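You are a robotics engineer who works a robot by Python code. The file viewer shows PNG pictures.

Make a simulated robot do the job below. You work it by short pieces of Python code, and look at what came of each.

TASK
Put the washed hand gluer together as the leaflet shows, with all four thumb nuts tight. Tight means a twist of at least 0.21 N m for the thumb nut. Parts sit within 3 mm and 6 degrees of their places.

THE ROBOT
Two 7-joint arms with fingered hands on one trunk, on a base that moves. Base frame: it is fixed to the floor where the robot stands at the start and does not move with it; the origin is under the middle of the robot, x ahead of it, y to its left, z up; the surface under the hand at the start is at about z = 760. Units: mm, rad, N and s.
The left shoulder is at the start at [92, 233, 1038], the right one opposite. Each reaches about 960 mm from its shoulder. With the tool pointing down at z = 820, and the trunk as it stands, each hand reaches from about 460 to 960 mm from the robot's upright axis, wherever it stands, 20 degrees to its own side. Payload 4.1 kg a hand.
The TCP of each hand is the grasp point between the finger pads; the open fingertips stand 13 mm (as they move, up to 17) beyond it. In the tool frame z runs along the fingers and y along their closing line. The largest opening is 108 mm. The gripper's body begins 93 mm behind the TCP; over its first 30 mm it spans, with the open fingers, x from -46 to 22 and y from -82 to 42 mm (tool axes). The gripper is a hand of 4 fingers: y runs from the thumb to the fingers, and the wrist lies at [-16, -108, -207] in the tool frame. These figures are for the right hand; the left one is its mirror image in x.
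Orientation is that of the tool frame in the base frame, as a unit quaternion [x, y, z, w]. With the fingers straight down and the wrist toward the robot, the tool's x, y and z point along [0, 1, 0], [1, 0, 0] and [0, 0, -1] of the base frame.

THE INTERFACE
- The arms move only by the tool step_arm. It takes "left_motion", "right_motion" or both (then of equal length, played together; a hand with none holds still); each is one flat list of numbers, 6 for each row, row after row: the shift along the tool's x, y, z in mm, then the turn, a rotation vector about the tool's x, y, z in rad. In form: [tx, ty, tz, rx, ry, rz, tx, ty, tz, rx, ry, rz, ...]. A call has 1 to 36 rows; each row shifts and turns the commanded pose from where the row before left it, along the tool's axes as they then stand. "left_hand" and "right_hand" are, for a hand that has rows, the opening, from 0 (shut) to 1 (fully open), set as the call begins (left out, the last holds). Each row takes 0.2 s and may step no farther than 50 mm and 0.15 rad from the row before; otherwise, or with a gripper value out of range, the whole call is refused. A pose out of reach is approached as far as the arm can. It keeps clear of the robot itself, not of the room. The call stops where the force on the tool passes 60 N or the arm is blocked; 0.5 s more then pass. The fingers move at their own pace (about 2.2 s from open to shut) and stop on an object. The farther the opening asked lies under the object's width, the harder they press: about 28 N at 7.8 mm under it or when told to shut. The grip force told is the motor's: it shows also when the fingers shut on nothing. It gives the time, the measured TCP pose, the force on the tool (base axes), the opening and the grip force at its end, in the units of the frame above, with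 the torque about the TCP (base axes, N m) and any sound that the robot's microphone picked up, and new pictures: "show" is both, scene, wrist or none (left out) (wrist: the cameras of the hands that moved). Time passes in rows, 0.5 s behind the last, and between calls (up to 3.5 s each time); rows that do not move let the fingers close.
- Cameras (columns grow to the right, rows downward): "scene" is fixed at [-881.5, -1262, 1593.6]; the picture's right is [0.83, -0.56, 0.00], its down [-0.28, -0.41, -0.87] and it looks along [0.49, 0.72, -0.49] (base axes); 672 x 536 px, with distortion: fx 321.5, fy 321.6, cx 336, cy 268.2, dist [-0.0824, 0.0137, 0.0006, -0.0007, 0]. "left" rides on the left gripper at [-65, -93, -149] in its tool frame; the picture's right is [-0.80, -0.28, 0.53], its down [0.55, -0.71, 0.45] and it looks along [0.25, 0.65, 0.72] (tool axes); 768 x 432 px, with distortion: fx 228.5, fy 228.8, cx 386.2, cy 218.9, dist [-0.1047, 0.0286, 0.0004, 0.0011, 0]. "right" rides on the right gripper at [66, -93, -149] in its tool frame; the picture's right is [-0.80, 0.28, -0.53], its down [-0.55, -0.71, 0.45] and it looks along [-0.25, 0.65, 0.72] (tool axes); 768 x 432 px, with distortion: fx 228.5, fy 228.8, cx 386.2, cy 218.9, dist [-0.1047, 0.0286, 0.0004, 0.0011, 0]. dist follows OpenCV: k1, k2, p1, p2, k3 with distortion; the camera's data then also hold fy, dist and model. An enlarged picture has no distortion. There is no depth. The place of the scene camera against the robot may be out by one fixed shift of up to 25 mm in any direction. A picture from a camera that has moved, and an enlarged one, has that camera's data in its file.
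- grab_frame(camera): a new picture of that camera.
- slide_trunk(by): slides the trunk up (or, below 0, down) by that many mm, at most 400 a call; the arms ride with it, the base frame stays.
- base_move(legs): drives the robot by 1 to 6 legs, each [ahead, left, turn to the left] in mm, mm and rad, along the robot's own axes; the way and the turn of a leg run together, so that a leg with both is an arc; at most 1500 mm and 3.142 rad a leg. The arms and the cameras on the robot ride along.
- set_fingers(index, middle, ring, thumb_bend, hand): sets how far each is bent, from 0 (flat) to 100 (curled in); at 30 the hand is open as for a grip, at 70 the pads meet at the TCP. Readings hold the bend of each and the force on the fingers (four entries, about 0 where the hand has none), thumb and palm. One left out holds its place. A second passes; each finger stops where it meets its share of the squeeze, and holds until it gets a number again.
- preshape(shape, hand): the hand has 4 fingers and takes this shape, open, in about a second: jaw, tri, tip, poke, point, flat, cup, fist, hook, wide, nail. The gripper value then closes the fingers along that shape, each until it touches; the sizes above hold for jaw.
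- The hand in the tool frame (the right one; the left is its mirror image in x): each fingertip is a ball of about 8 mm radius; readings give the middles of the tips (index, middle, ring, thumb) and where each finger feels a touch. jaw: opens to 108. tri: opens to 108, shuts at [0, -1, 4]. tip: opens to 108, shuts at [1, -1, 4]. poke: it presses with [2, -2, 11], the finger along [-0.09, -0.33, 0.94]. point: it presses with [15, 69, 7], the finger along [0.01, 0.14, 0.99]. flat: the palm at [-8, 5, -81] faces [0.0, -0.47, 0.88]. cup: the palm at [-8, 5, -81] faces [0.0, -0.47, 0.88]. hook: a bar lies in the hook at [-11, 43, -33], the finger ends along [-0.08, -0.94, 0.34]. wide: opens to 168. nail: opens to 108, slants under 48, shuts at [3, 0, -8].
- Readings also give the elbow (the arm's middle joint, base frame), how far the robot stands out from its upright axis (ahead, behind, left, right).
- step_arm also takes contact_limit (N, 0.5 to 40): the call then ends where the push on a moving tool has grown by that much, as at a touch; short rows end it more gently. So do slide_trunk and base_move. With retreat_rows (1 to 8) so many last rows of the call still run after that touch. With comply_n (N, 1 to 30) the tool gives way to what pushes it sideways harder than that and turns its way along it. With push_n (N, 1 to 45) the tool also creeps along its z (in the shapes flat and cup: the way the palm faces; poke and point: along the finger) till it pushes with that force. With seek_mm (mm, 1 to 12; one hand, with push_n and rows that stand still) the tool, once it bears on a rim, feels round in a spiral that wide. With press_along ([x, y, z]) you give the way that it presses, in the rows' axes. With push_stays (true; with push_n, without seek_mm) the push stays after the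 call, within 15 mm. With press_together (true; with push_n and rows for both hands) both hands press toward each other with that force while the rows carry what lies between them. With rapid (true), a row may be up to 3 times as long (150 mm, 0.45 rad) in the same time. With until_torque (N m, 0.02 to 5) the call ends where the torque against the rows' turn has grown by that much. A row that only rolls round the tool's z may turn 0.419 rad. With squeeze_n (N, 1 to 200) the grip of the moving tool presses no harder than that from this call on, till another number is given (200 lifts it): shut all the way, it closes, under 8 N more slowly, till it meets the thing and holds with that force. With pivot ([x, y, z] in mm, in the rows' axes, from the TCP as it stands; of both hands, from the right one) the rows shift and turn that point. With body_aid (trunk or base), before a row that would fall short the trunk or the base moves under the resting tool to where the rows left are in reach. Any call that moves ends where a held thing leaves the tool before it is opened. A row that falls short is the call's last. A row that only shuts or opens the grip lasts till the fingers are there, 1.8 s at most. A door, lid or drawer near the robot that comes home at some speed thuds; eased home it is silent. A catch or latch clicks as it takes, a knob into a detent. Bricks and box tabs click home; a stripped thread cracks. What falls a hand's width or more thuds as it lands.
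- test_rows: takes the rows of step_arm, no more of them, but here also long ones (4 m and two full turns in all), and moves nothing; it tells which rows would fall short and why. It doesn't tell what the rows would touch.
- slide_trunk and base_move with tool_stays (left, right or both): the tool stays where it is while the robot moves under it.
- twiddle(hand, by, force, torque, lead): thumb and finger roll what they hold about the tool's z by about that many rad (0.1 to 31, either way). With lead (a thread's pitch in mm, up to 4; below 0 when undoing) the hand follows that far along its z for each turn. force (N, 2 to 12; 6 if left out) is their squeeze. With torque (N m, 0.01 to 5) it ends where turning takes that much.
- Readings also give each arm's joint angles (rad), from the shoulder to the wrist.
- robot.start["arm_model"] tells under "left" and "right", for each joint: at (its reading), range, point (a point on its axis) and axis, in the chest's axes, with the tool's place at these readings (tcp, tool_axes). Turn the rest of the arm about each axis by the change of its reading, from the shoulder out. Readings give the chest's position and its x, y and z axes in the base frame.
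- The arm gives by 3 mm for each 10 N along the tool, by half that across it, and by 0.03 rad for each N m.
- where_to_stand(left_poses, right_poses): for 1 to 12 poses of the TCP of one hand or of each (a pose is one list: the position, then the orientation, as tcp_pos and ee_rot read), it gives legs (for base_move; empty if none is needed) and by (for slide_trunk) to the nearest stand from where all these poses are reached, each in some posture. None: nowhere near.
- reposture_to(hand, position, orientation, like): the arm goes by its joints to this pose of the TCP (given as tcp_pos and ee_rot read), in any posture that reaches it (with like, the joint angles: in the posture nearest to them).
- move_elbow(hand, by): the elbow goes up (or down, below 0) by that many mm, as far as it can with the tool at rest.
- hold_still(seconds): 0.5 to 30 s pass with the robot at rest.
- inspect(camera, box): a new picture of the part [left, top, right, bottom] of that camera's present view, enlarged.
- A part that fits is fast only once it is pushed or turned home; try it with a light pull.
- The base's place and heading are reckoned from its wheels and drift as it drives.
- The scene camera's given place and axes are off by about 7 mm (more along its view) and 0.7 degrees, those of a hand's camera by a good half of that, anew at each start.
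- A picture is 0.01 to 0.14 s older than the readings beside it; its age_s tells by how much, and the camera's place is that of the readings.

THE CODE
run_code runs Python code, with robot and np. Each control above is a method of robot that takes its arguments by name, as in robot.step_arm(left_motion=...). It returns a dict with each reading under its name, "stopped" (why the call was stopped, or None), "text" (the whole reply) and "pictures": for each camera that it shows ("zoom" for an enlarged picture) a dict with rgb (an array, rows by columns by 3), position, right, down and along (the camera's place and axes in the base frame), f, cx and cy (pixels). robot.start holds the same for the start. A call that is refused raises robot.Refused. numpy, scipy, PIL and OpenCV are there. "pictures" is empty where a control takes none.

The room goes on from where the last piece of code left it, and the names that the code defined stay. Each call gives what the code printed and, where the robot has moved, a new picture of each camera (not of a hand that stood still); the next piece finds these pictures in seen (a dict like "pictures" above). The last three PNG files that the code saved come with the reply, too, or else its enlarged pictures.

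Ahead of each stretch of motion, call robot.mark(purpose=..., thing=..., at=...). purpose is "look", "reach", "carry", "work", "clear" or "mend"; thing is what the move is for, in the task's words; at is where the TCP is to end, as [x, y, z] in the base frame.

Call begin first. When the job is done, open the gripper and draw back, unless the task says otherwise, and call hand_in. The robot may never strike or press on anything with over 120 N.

Request:
begin()

```text
The code runs in /workdir/runs/start0.
t: 0.0
left_tcp_pos: [644.1, -29.6, 1030.6]
left_ee_rot: [0.707, 0.707, 0.0, -0.002]
left_wrist_force: [0.9, 0.3, 0.3]
left_moment: [0.0, -0.01, -0.04]
left_width: 107.9
left_finger_force: 0.0
left_shape: jaw
left_bend: [30.0, 30.0, 30.0, 30.0]
left_finger forces: [0.0, 0.1, 0.0, 0.1, 0.0, 0.0]
left_fingertips: [[-9.1, 60.4, 3.3], [9.2, 62.6, 4.2], [28.0, 60.9, -0.3], [7.6, -61.5, 1.6]]
left_joint angles: [1.494, 0.426, -0.754, 1.787, 0.922, -2.016, 1.311]
left_elbow: [473.1, 261.5, 1040.5]
right_tcp_pos: [443.2, -522.6, 1102.4]
right_ee_rot: [0.707, 0.707, 0.0, -0.002]
right_wrist_force: [-1.0, -0.5, 0.1]
right_moment: [0.04, -0.02, -0.02]
right_width: 107.8
right_finger_force: 0.0
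right_shape: jaw
right_bend: [30.0, 30.0, 30.0, 30.0]
right_finger forces: [0.0, 0.0, 0.0, 0.0, 0.0, 0.0]
right_fingertips: [[8.8, 60.9, 3.9], [-10.1, 62.2, 4.2], [-27.2, 61.8, 0.1], [-6.3, -61.4, 2.9]]
right_joint angles: [0.86, 2.293, -0.524, 2.046, 2.089, -1.072, 0.328]
right_elbow: [-4.1, -545.2, 1238.2]
trunk travel left (down, up): [-525.0, 415.0]
robot x, y, heading: [-0.6, -0.1, -0.001]
stands out: [726.0, 289.0, 328.0, 626.0]
chest position: [2.8, -1.2, 1018.5]
chest axes: [[1.0, 0.0, -0.0032], [0.0, 1.0, 0.002], [0.0032, -0.002, 1.0]]
at 0 s; pictures: scene, right, left
```

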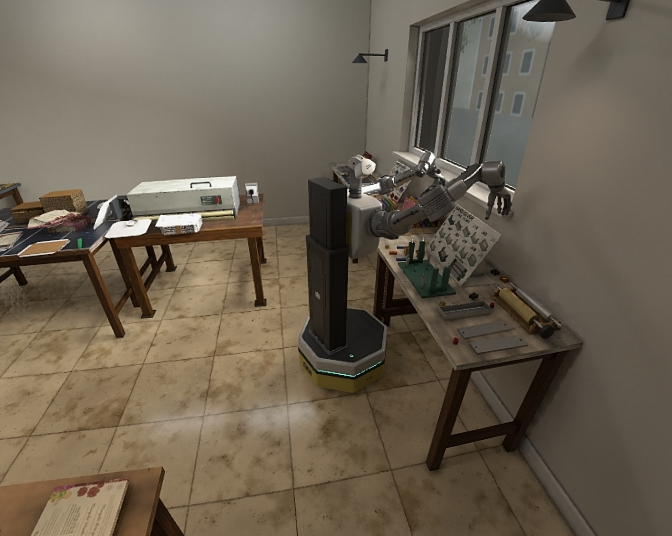

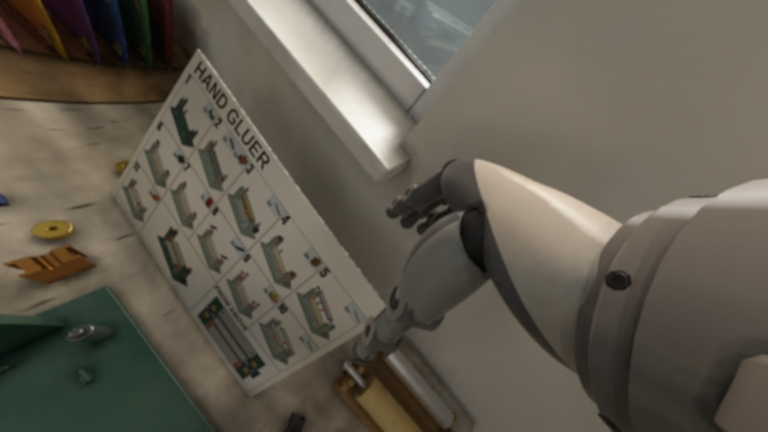

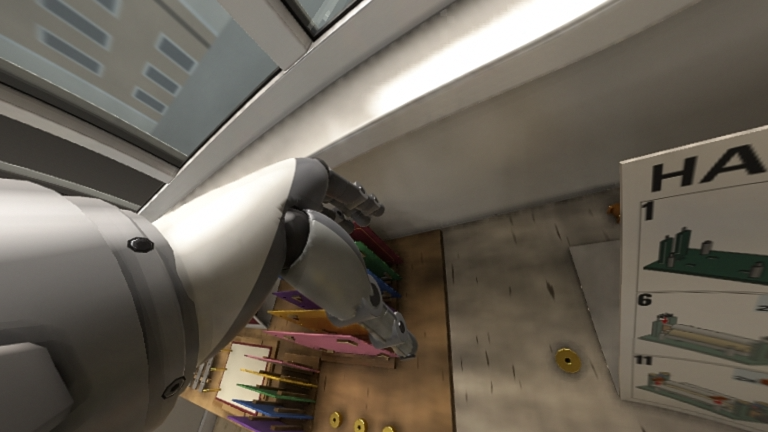

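```python
from PIL import Image
import json
print(robot.start.keys())
print(robot.start['arm_model'])
def save(p,name):
    Image.fromarray(p['rgb']).save(name)
r=robot.inspect(camera='scene',box=[380,190,590,380]); p=r['pictures']['zoom']; print({k:(v if k!='rgb' else v.shape) for k,v in p.items()}); save(p,'a.png')
r=robot.inspect(camera='right',box=[100,40,400,400]); p=r['pictures']['zoom']; save(p,'b.png');print({k:(v if k!='rgb' else v.shape) for k,v in p.items()})
r=robot.inspect(camera='scene',box=[420,195,510,295]); p=r['pictures']['zoom']; save(p,'c.png')
```

```text
dict_keys(['stopped', 'text', 't', 'left_tcp_pos', 'left_ee_rot', 'left_wrist_force', 'left_moment', 'left_width', 'left_finger_force', 'left_shape', 'left_bend', 'left_finger forces', 'left_fingertips', 'left_joint angles', 'left_elbow', 'right_tcp_pos', 'right_ee_rot', 'right_wrist_force', 'right_moment', 'right_width', 'right_finger_force', 'right_shape', 'right_bend', 'right_finger forces', 'right_fingertips', 'right_joint angles', 'right_elbow', 'trunk travel left (down, up)', 'robot x, y, heading', 'stands out', 'chest position', 'chest axes', 'pictures', 'arm_model'])
{'left': {'at': [1.4947, 0.42603, -0.75311, 1.78687, 0.92223, -2.01568, 1.31004], 'range': [[-1.15192, 2.96706], [-0.40143, 2.56563], [-2.56563, 2.56563], [0.03491, 2.51327], [-2.86234, 2.86234], [-2.00713, 2.00713], [-3.00197, 3.00197]], 'point': [[66.8, 167.7, 0.2], [88.4, 235.3, 19.3], [202.0, 251.7, 15.6], [471.6, 262.7, 22.5], [495.0, 169.3, 76.2], [528.1, -9.3, 223.3], [561.4, -9.4, 179.6]], 'axis': [[0.0009, -0.9559, -0.2937], [0.073, -0.2928, 0.9534], [-0.9893, -0.1423, 0.032], [0.0422, -0.4895, -0.871], [0.0758, 0.8708, -0.4858], [-0.7685, -0.2594, -0.5849], [-0.6061, 0.0023, 0.7954]], 'slides': [False, False, False, False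, False, False, False], 'tcp': [637.4, -26.1, 17.0], 'tool_axes': [[0.0, 1.0, -0.0029], [1.0, 0.0, 0.0054], [0.0054, -0.0029, -1.0]]}, 'right': {'at': [0.86115, 2.29319, -0.52447, 2.0457, 2.08898, -1.07093, 0.32742], 'range': [[-1.15192, 2.96706], [-0.40143, 2.56563], [-2.56563, 2.56563], [0.03491, 2.51327], [-2.86234, 2.86234], [-2.00713, 2.00713], [-3.00197, 3.00197]], 'point': [[66.8, -163.7, 0.8], [83.2, -235.0, 8.3], [47.3, -325.9, 68.6], [-7.8, -540.8, 222.2], [97.0, -534.5, 255.7], [327.3, -532.7, 295.8], [360.6, -532.9, 252.1]], 'axis': [[-0.0009, -0.9548, 0.2974], [-0.6492, -0.2256, -0.7264], [-0.3127, -0.7914, 0.5253], [-0.2751, 0.6048, 0.7474], [0.9515, 0.2825, 0.1216], [0.2558, -0.9464, 0.1972], [0.6059, -0.002, -0.7955]], 'slides': [False, False, False, False, False, False, False], 'tcp': [436.6, -517.1, 89.4], 'tool_axes': [[0.0, 1.0, -0.0026], [1.0, 0.0, 0.0052], [0.0052, -0.0026, -1.0]]}}
{'position': array([ -881.5, -1262. ,  1593.6]), 'right': array([ 0.8276, -0.5613,  0.    ]), 'down': array([-0.2775, -0.4093, -0.8692]), 'along': array([ 0.4878,  0.7194, -0.4945]), 'f': 856.2, 'cx': -83.2, 'cy': 221.1, 'age_s': 0.03, 'rgb': (538, 672, 3)}
{'position': array([ 351.2, -457.6, 1251.7]), 'right': array([ 0.2839, -0.7993,  0.5296]), 'down': array([-0.7064, -0.5478, -0.4481]), 'along': array([ 0.6483, -0.247 , -0.7202]), 'f': 253.2, 'cx': 535.8, 'cy': 216.4, 'age_s': 0.034, 'rgb': (435, 768, 3)}
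at 0 s; pictures: a.png, b.png, c.png
```

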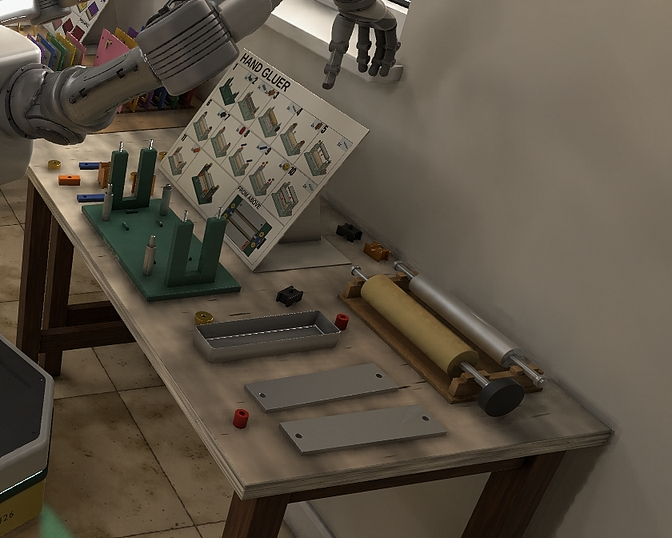

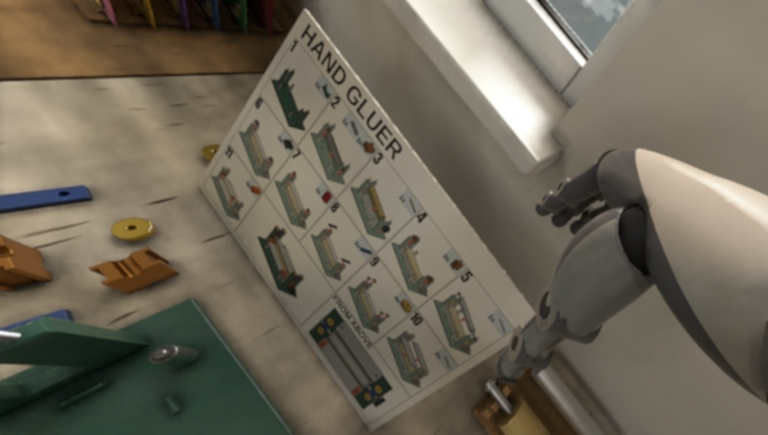

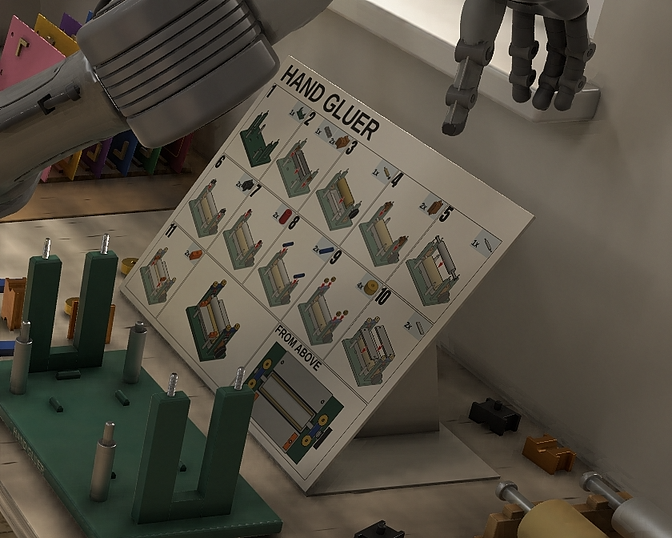

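```python
def zoom(cam,box,name=None):
    r=robot.inspect(camera=cam,box=box); p=r['pictures']['zoom']
    if name: save(p,name)
    return p
p=zoom('right',[140,70,268,200],'a.png'); print(p['f'],p['rgb'].shape)
p=zoom('right',[160,140,240,185],'b.png'); print(p['f'],p['rgb'].shape)
p=zoom('right',[150,80,278,152],'c.png'); print(p['f'],p['rgb'].shape)
```

```text
682.5 (435, 768, 3)
1823.7 (435, 768, 3)
1165.0 (435, 768, 3)
at 0 s; pictures: a.png, b.png, c.png
```

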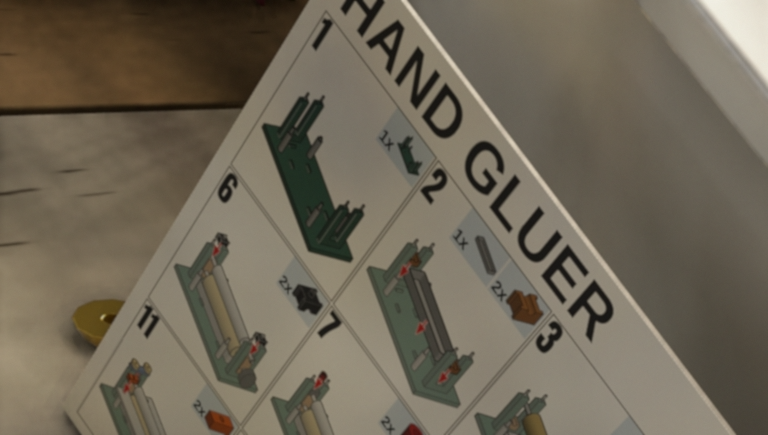

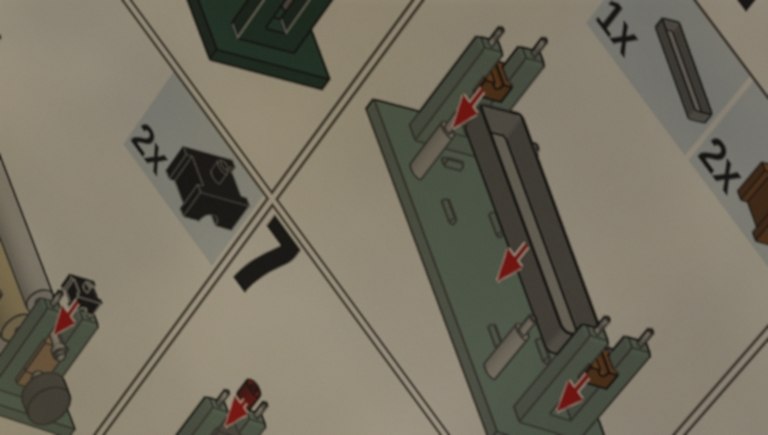

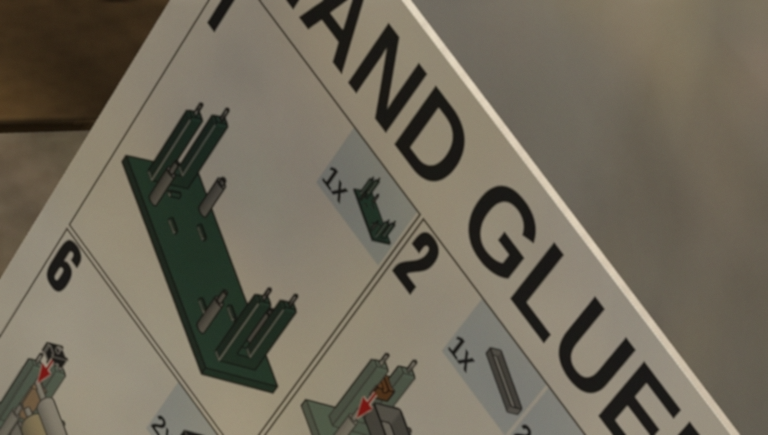

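```python
import cv2
cor=np.array([[306,9],[535,316],[371,430],[199,185]],float)
nrm=(cor-[535.8,216.4])/253.2
W,H=3000,2100
Hm=cv2.getPerspectiveTransform(np.float32([[0,0],[W,0],[W,H],[0,H]]),np.float32(nrm))
K=np.array([[228.5,0,386.2],[0,228.8,218.9],[0,0,1]]);D=np.array([-0.1047,0.0286,0.0004,0.0011,0])
def n2px(n):
    n=np.atleast_2d(n); P=np.c_[n,np.ones(len(n))]
    return cv2.projectPoints(P,np.zeros(3),np.zeros(3),K,D)[0].reshape(-1,2)
mos=np.zeros((H,W,3),np.uint8); best=np.full((H,W),1e9)
yy,xx=np.mgrid[0:H,0:W]
q=np.stack([xx,yy,np.ones_like(xx)],-1)@Hm.T; q=q[...,:2]/q[...,2:]
for i in range(7):
  for j in range(5):
    c=np.array([(i+.5)*W/7,(j+.5)*H/5,1])@Hm.T; c=c[:2]/c[2]; px=n2px(c)[0]
    box=[int(px[0]-50),int(px[1]-30),int(px[0]+50),int(px[1]+30)]
    p=zoom('right',box)
    mx=(q[...,0]*p['f']+p['cx']).astype(np.float32); my=(q[...,1]*p['f']+p['cy']).astype(np.float32)
    h,w=p['rgb'].shape[:2]
    d=np.maximum(abs(mx-w/2)/(w/2),abs(my-h/2)/(h/2)); m=(d<best)&(d<1)
    im=cv2.remap(p['rgb'],mx,my,cv2.INTER_CUBIC)
    mos[m]=im[m]; best[m]=d[m]
mos2=np.clip(mos.astype(float)*1.6,0,255).astype(np.uint8)
Image.fromarray(mos2).save('leaflet.png')
Image.fromarray(mos2).resize((1500,1050),Image.LANCZOS).save('a.png')
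```

```text
at 0 s; pictures: a.png
```

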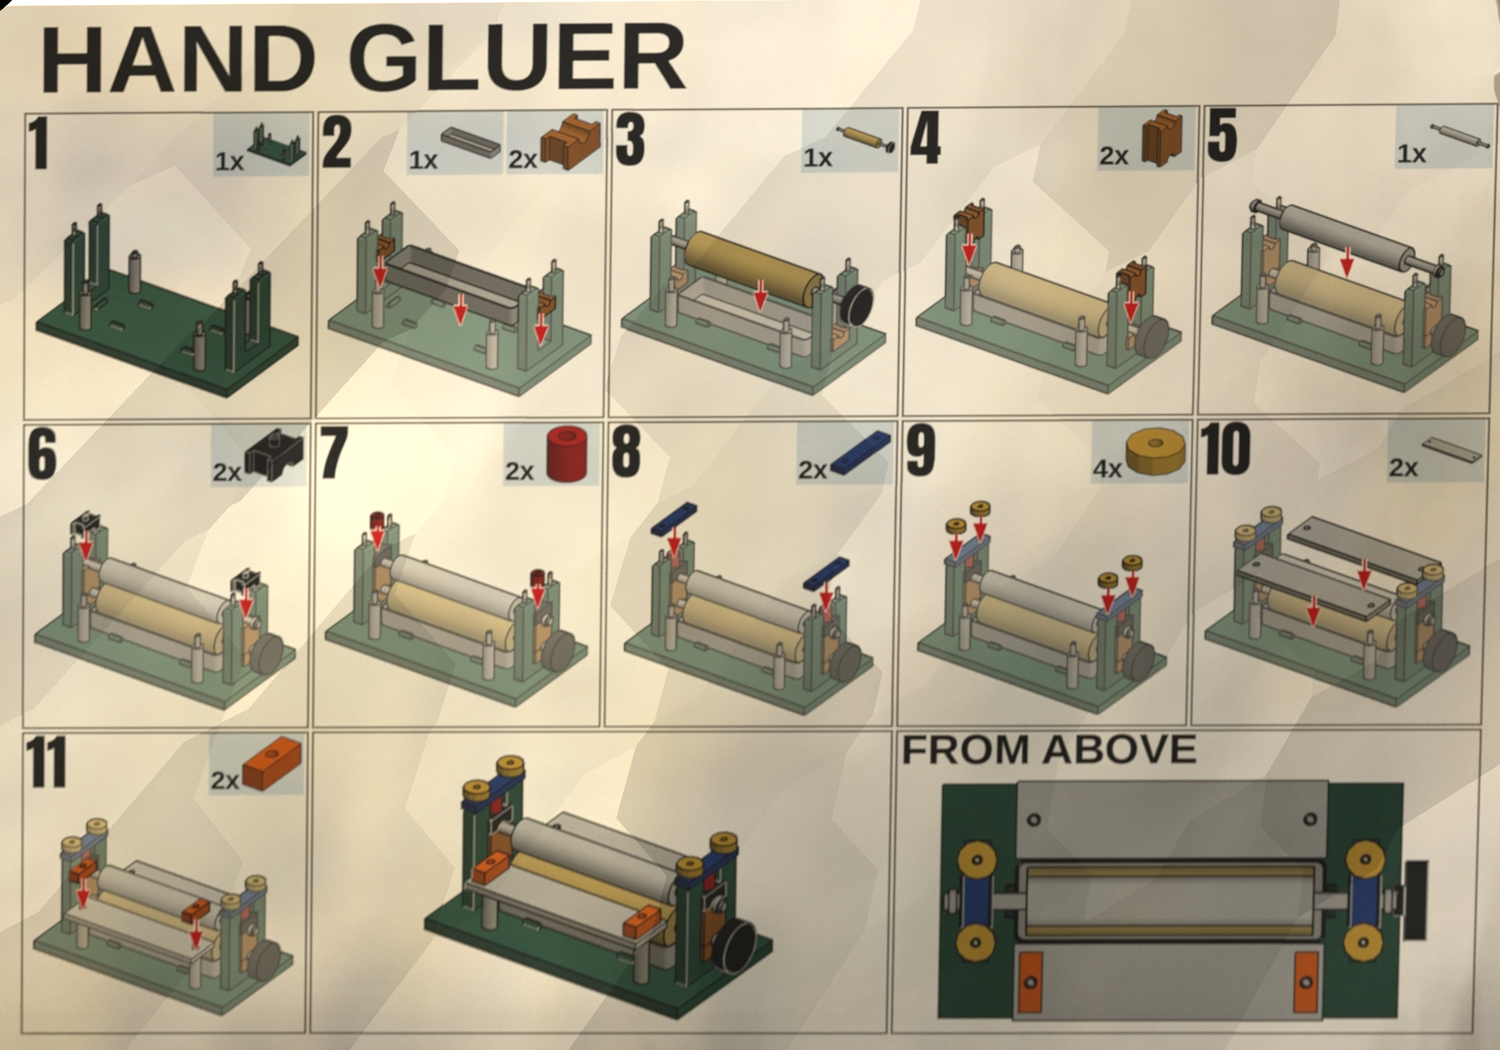

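```python
L=Image.fromarray(mos2)
L.crop((620,200,1820,840)).resize((1800,960),Image.LANCZOS).save('a.png')
L.crop((1800,200,3000,840)).resize((1800,960),Image.LANCZOS).save('b.png')
L.crop((30,830,1230,1470)).resize((1800,960),Image.LANCZOS).save('c.png')
```

```text
at 0 s; pictures: a.png, b.png, c.png
```

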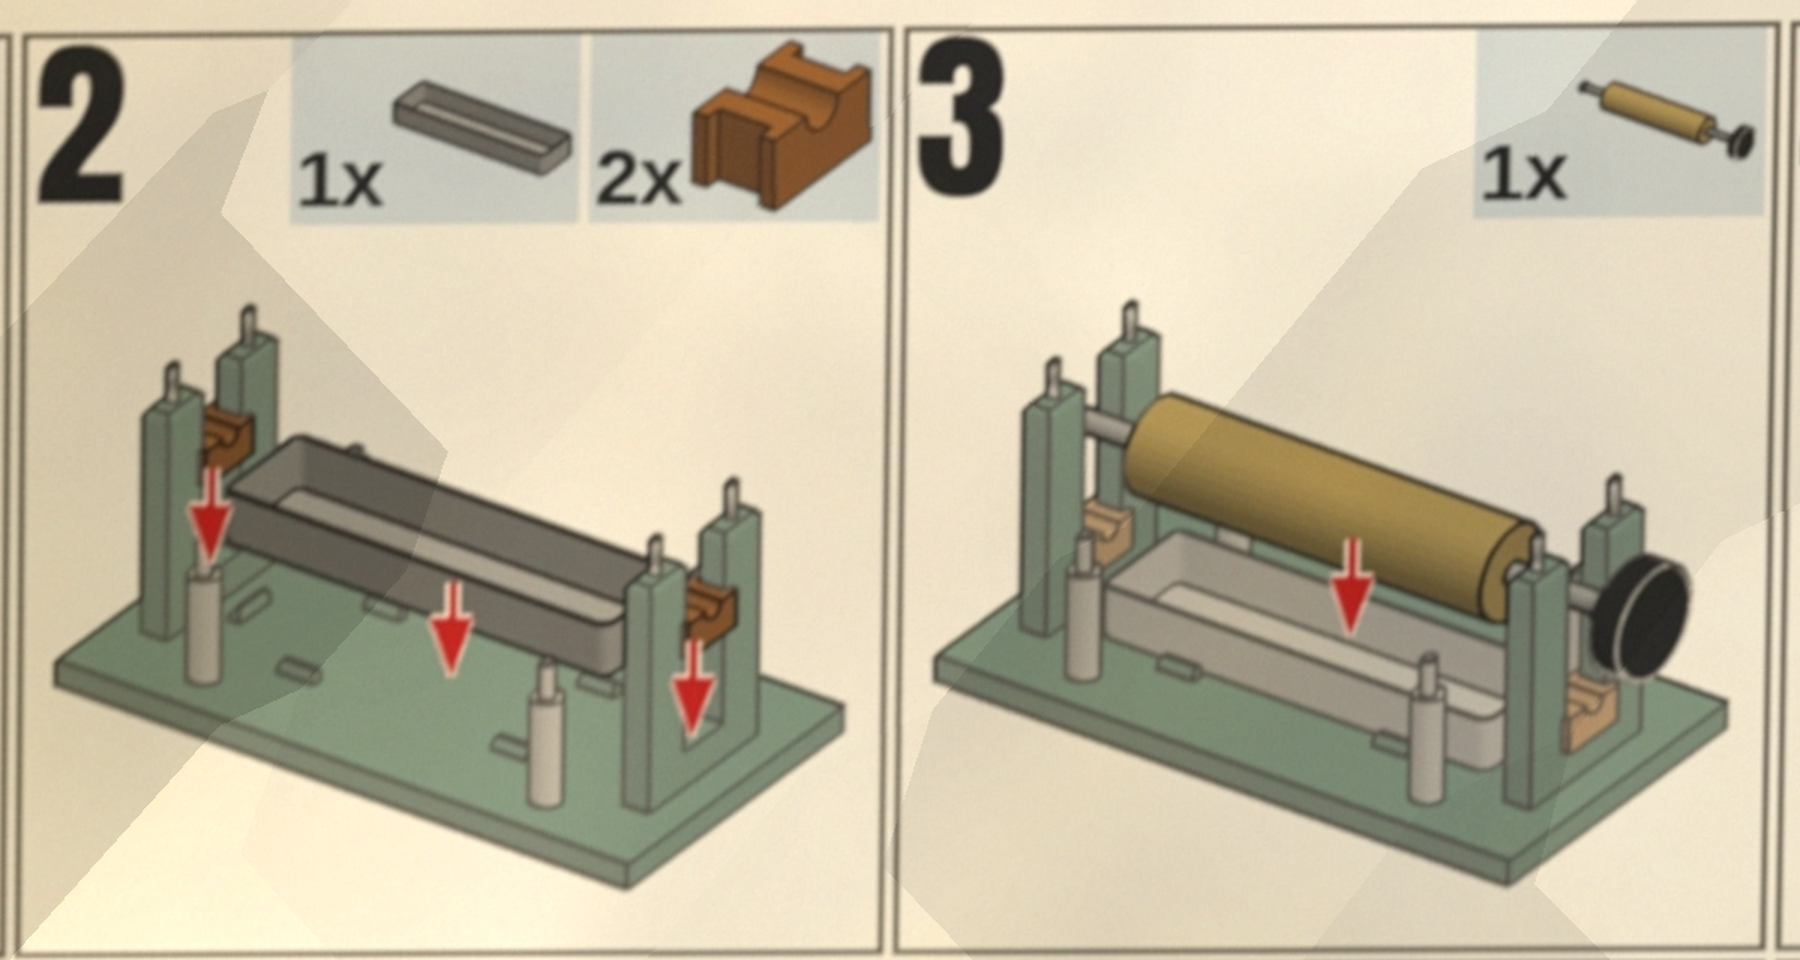

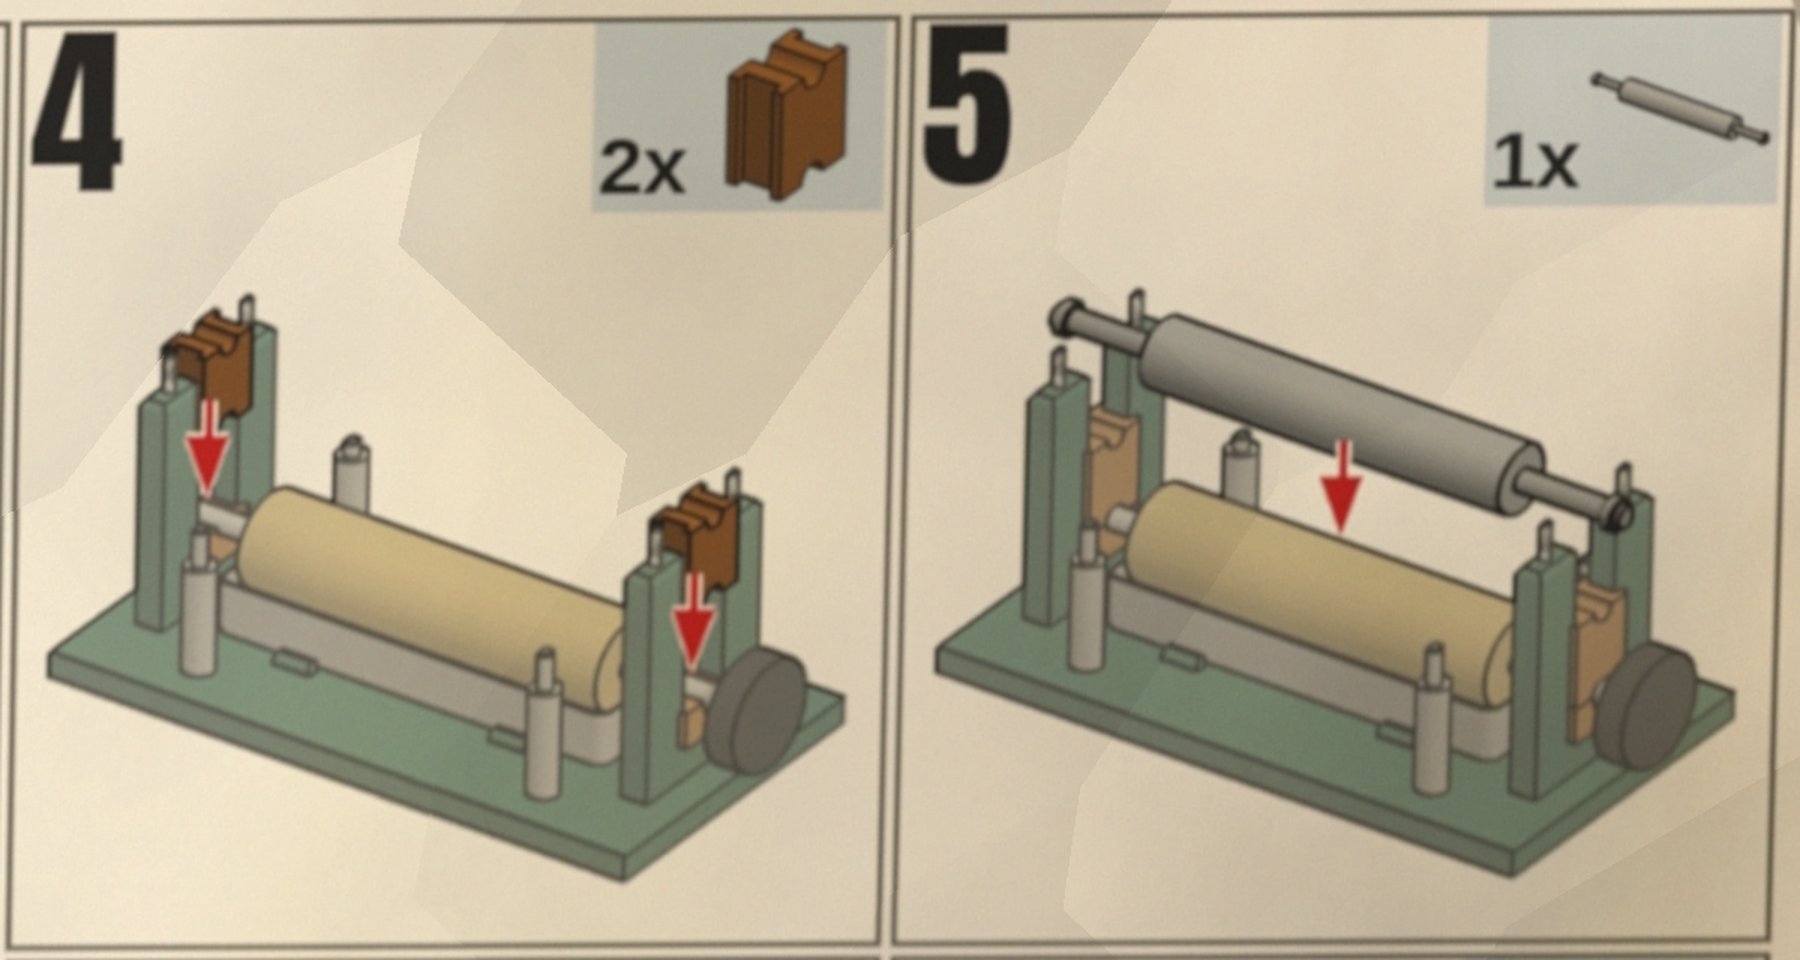

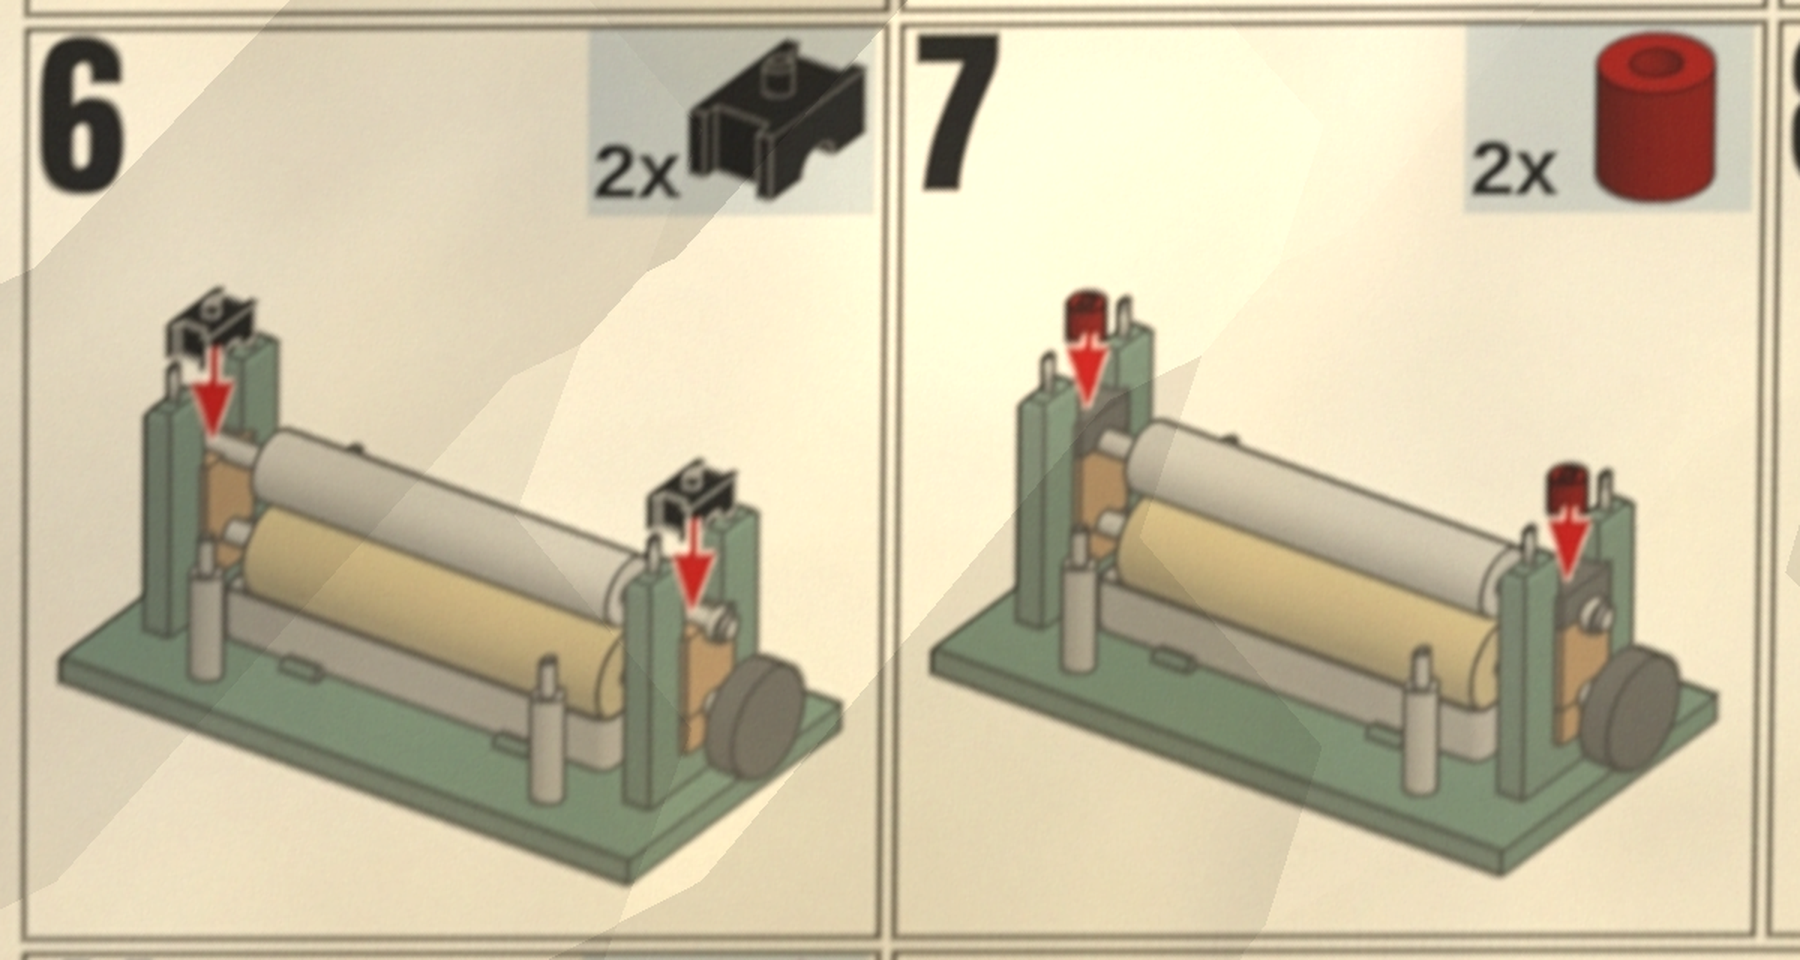

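```python
L.crop((1200,830,3000,1470)).save('a.png')
L.crop((30,1450,1800,2080)).save('b.png')
L.crop((1780,1450,2980,2080)).resize((1800,945),Image.LANCZOS).save('c.png')
```

```text
at 0 s; pictures: a.png, b.png, c.png
```

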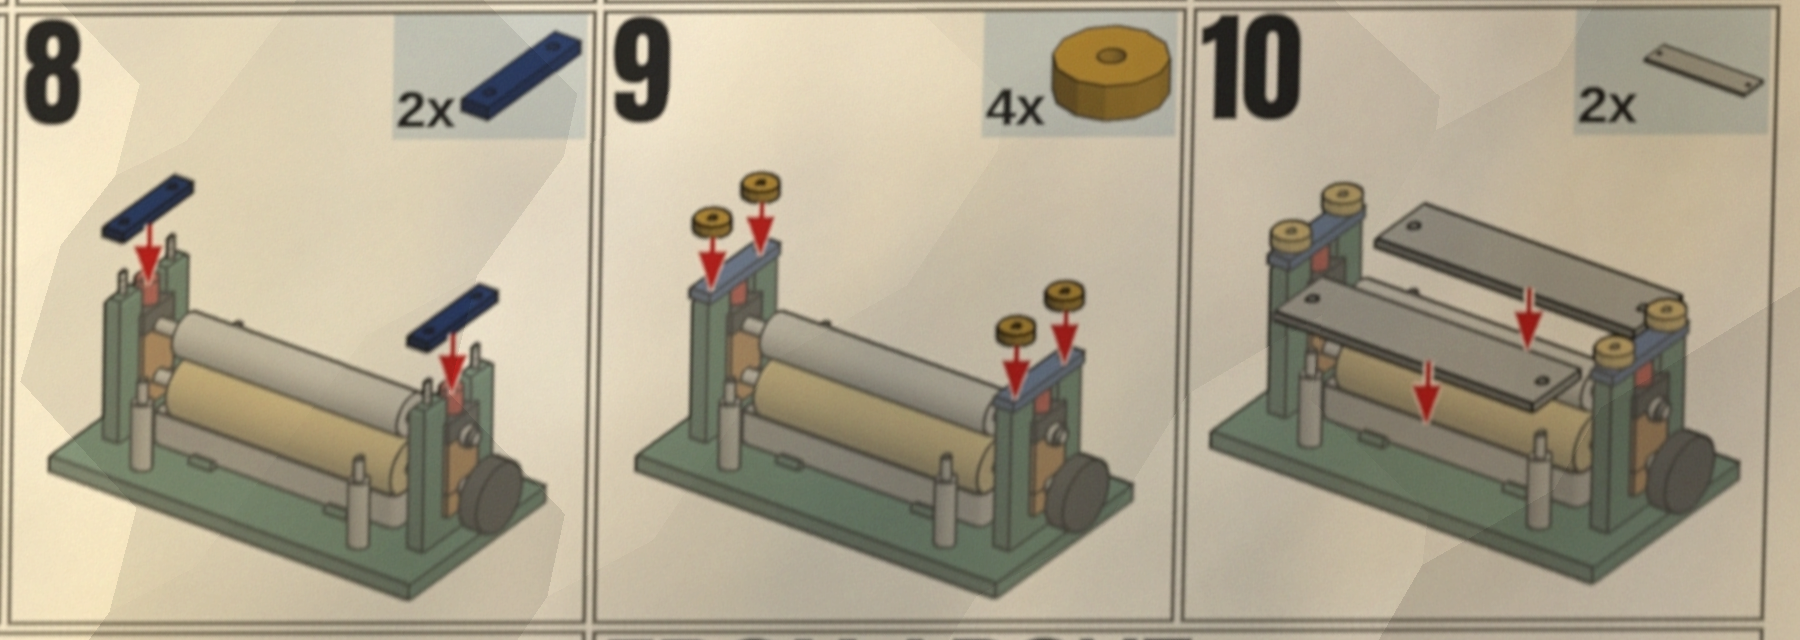

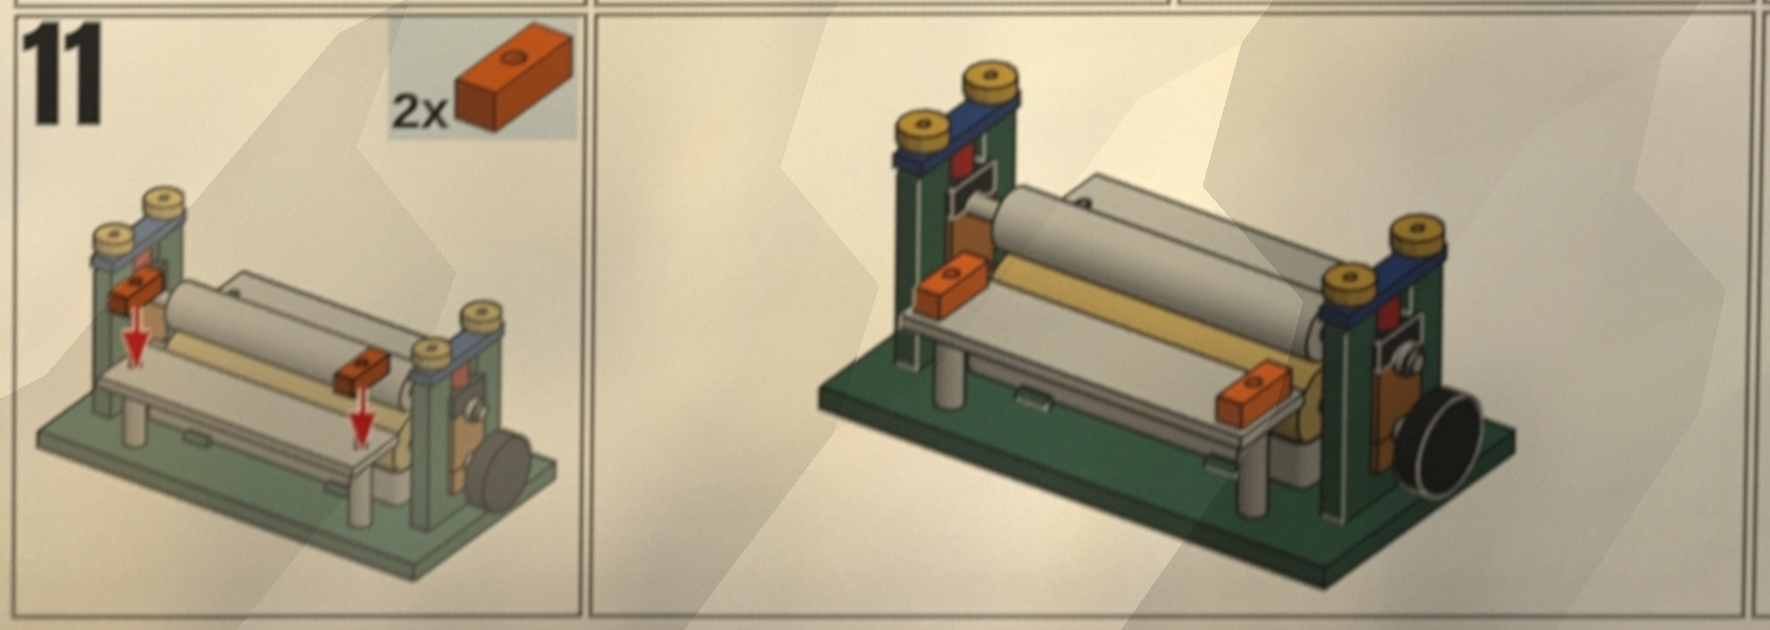

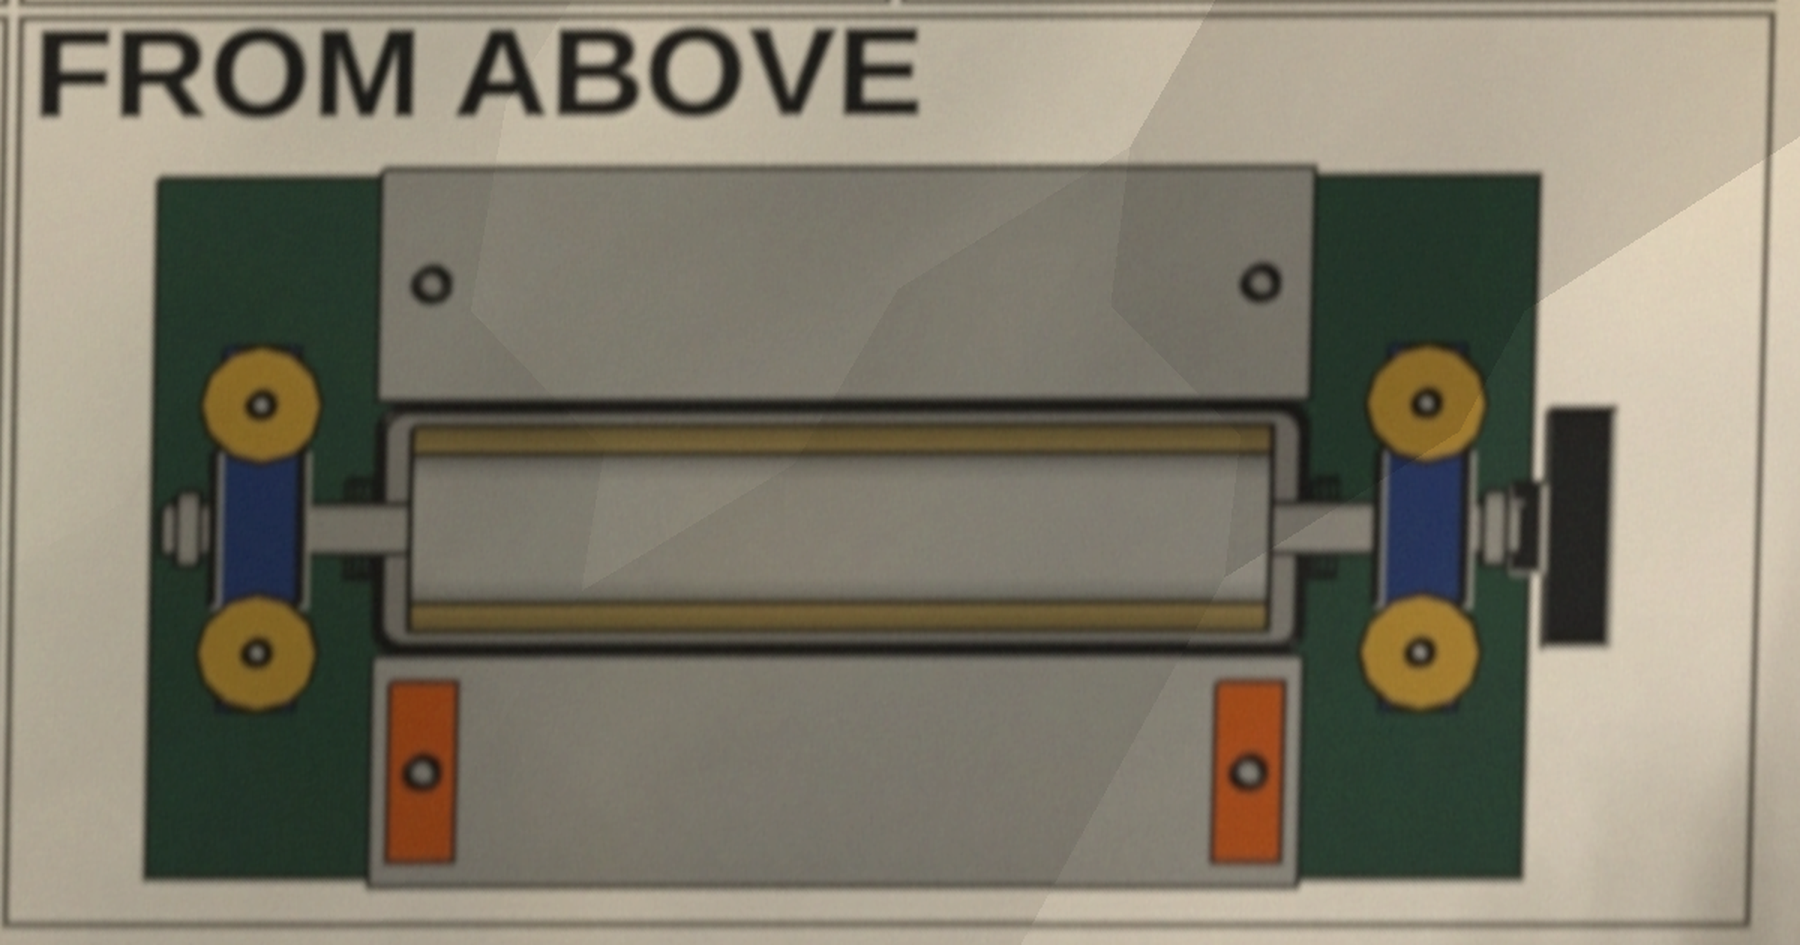

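```python
def bright(a,g=0.7):
    return (255*(a/255.)**g).astype(np.uint8)
def zs(cam,box,name,g=0.7,sc=2):
    p=zoom(cam,box); im=Image.fromarray(bright(p['rgb'],g)); 
    if sc!=1: im=im.resize((im.width*sc,im.height*sc),Image.BICUBIC)
    im.save(name); return p
S1=zs('scene',[378,222,458,286],'a.png')
S2=zs('scene',[395,250,475,314],'b.png')
S3=zs('scene',[430,280,530,360],'c.png')
```

```text
at 0 s; pictures: a.png, b.png, c.png
```

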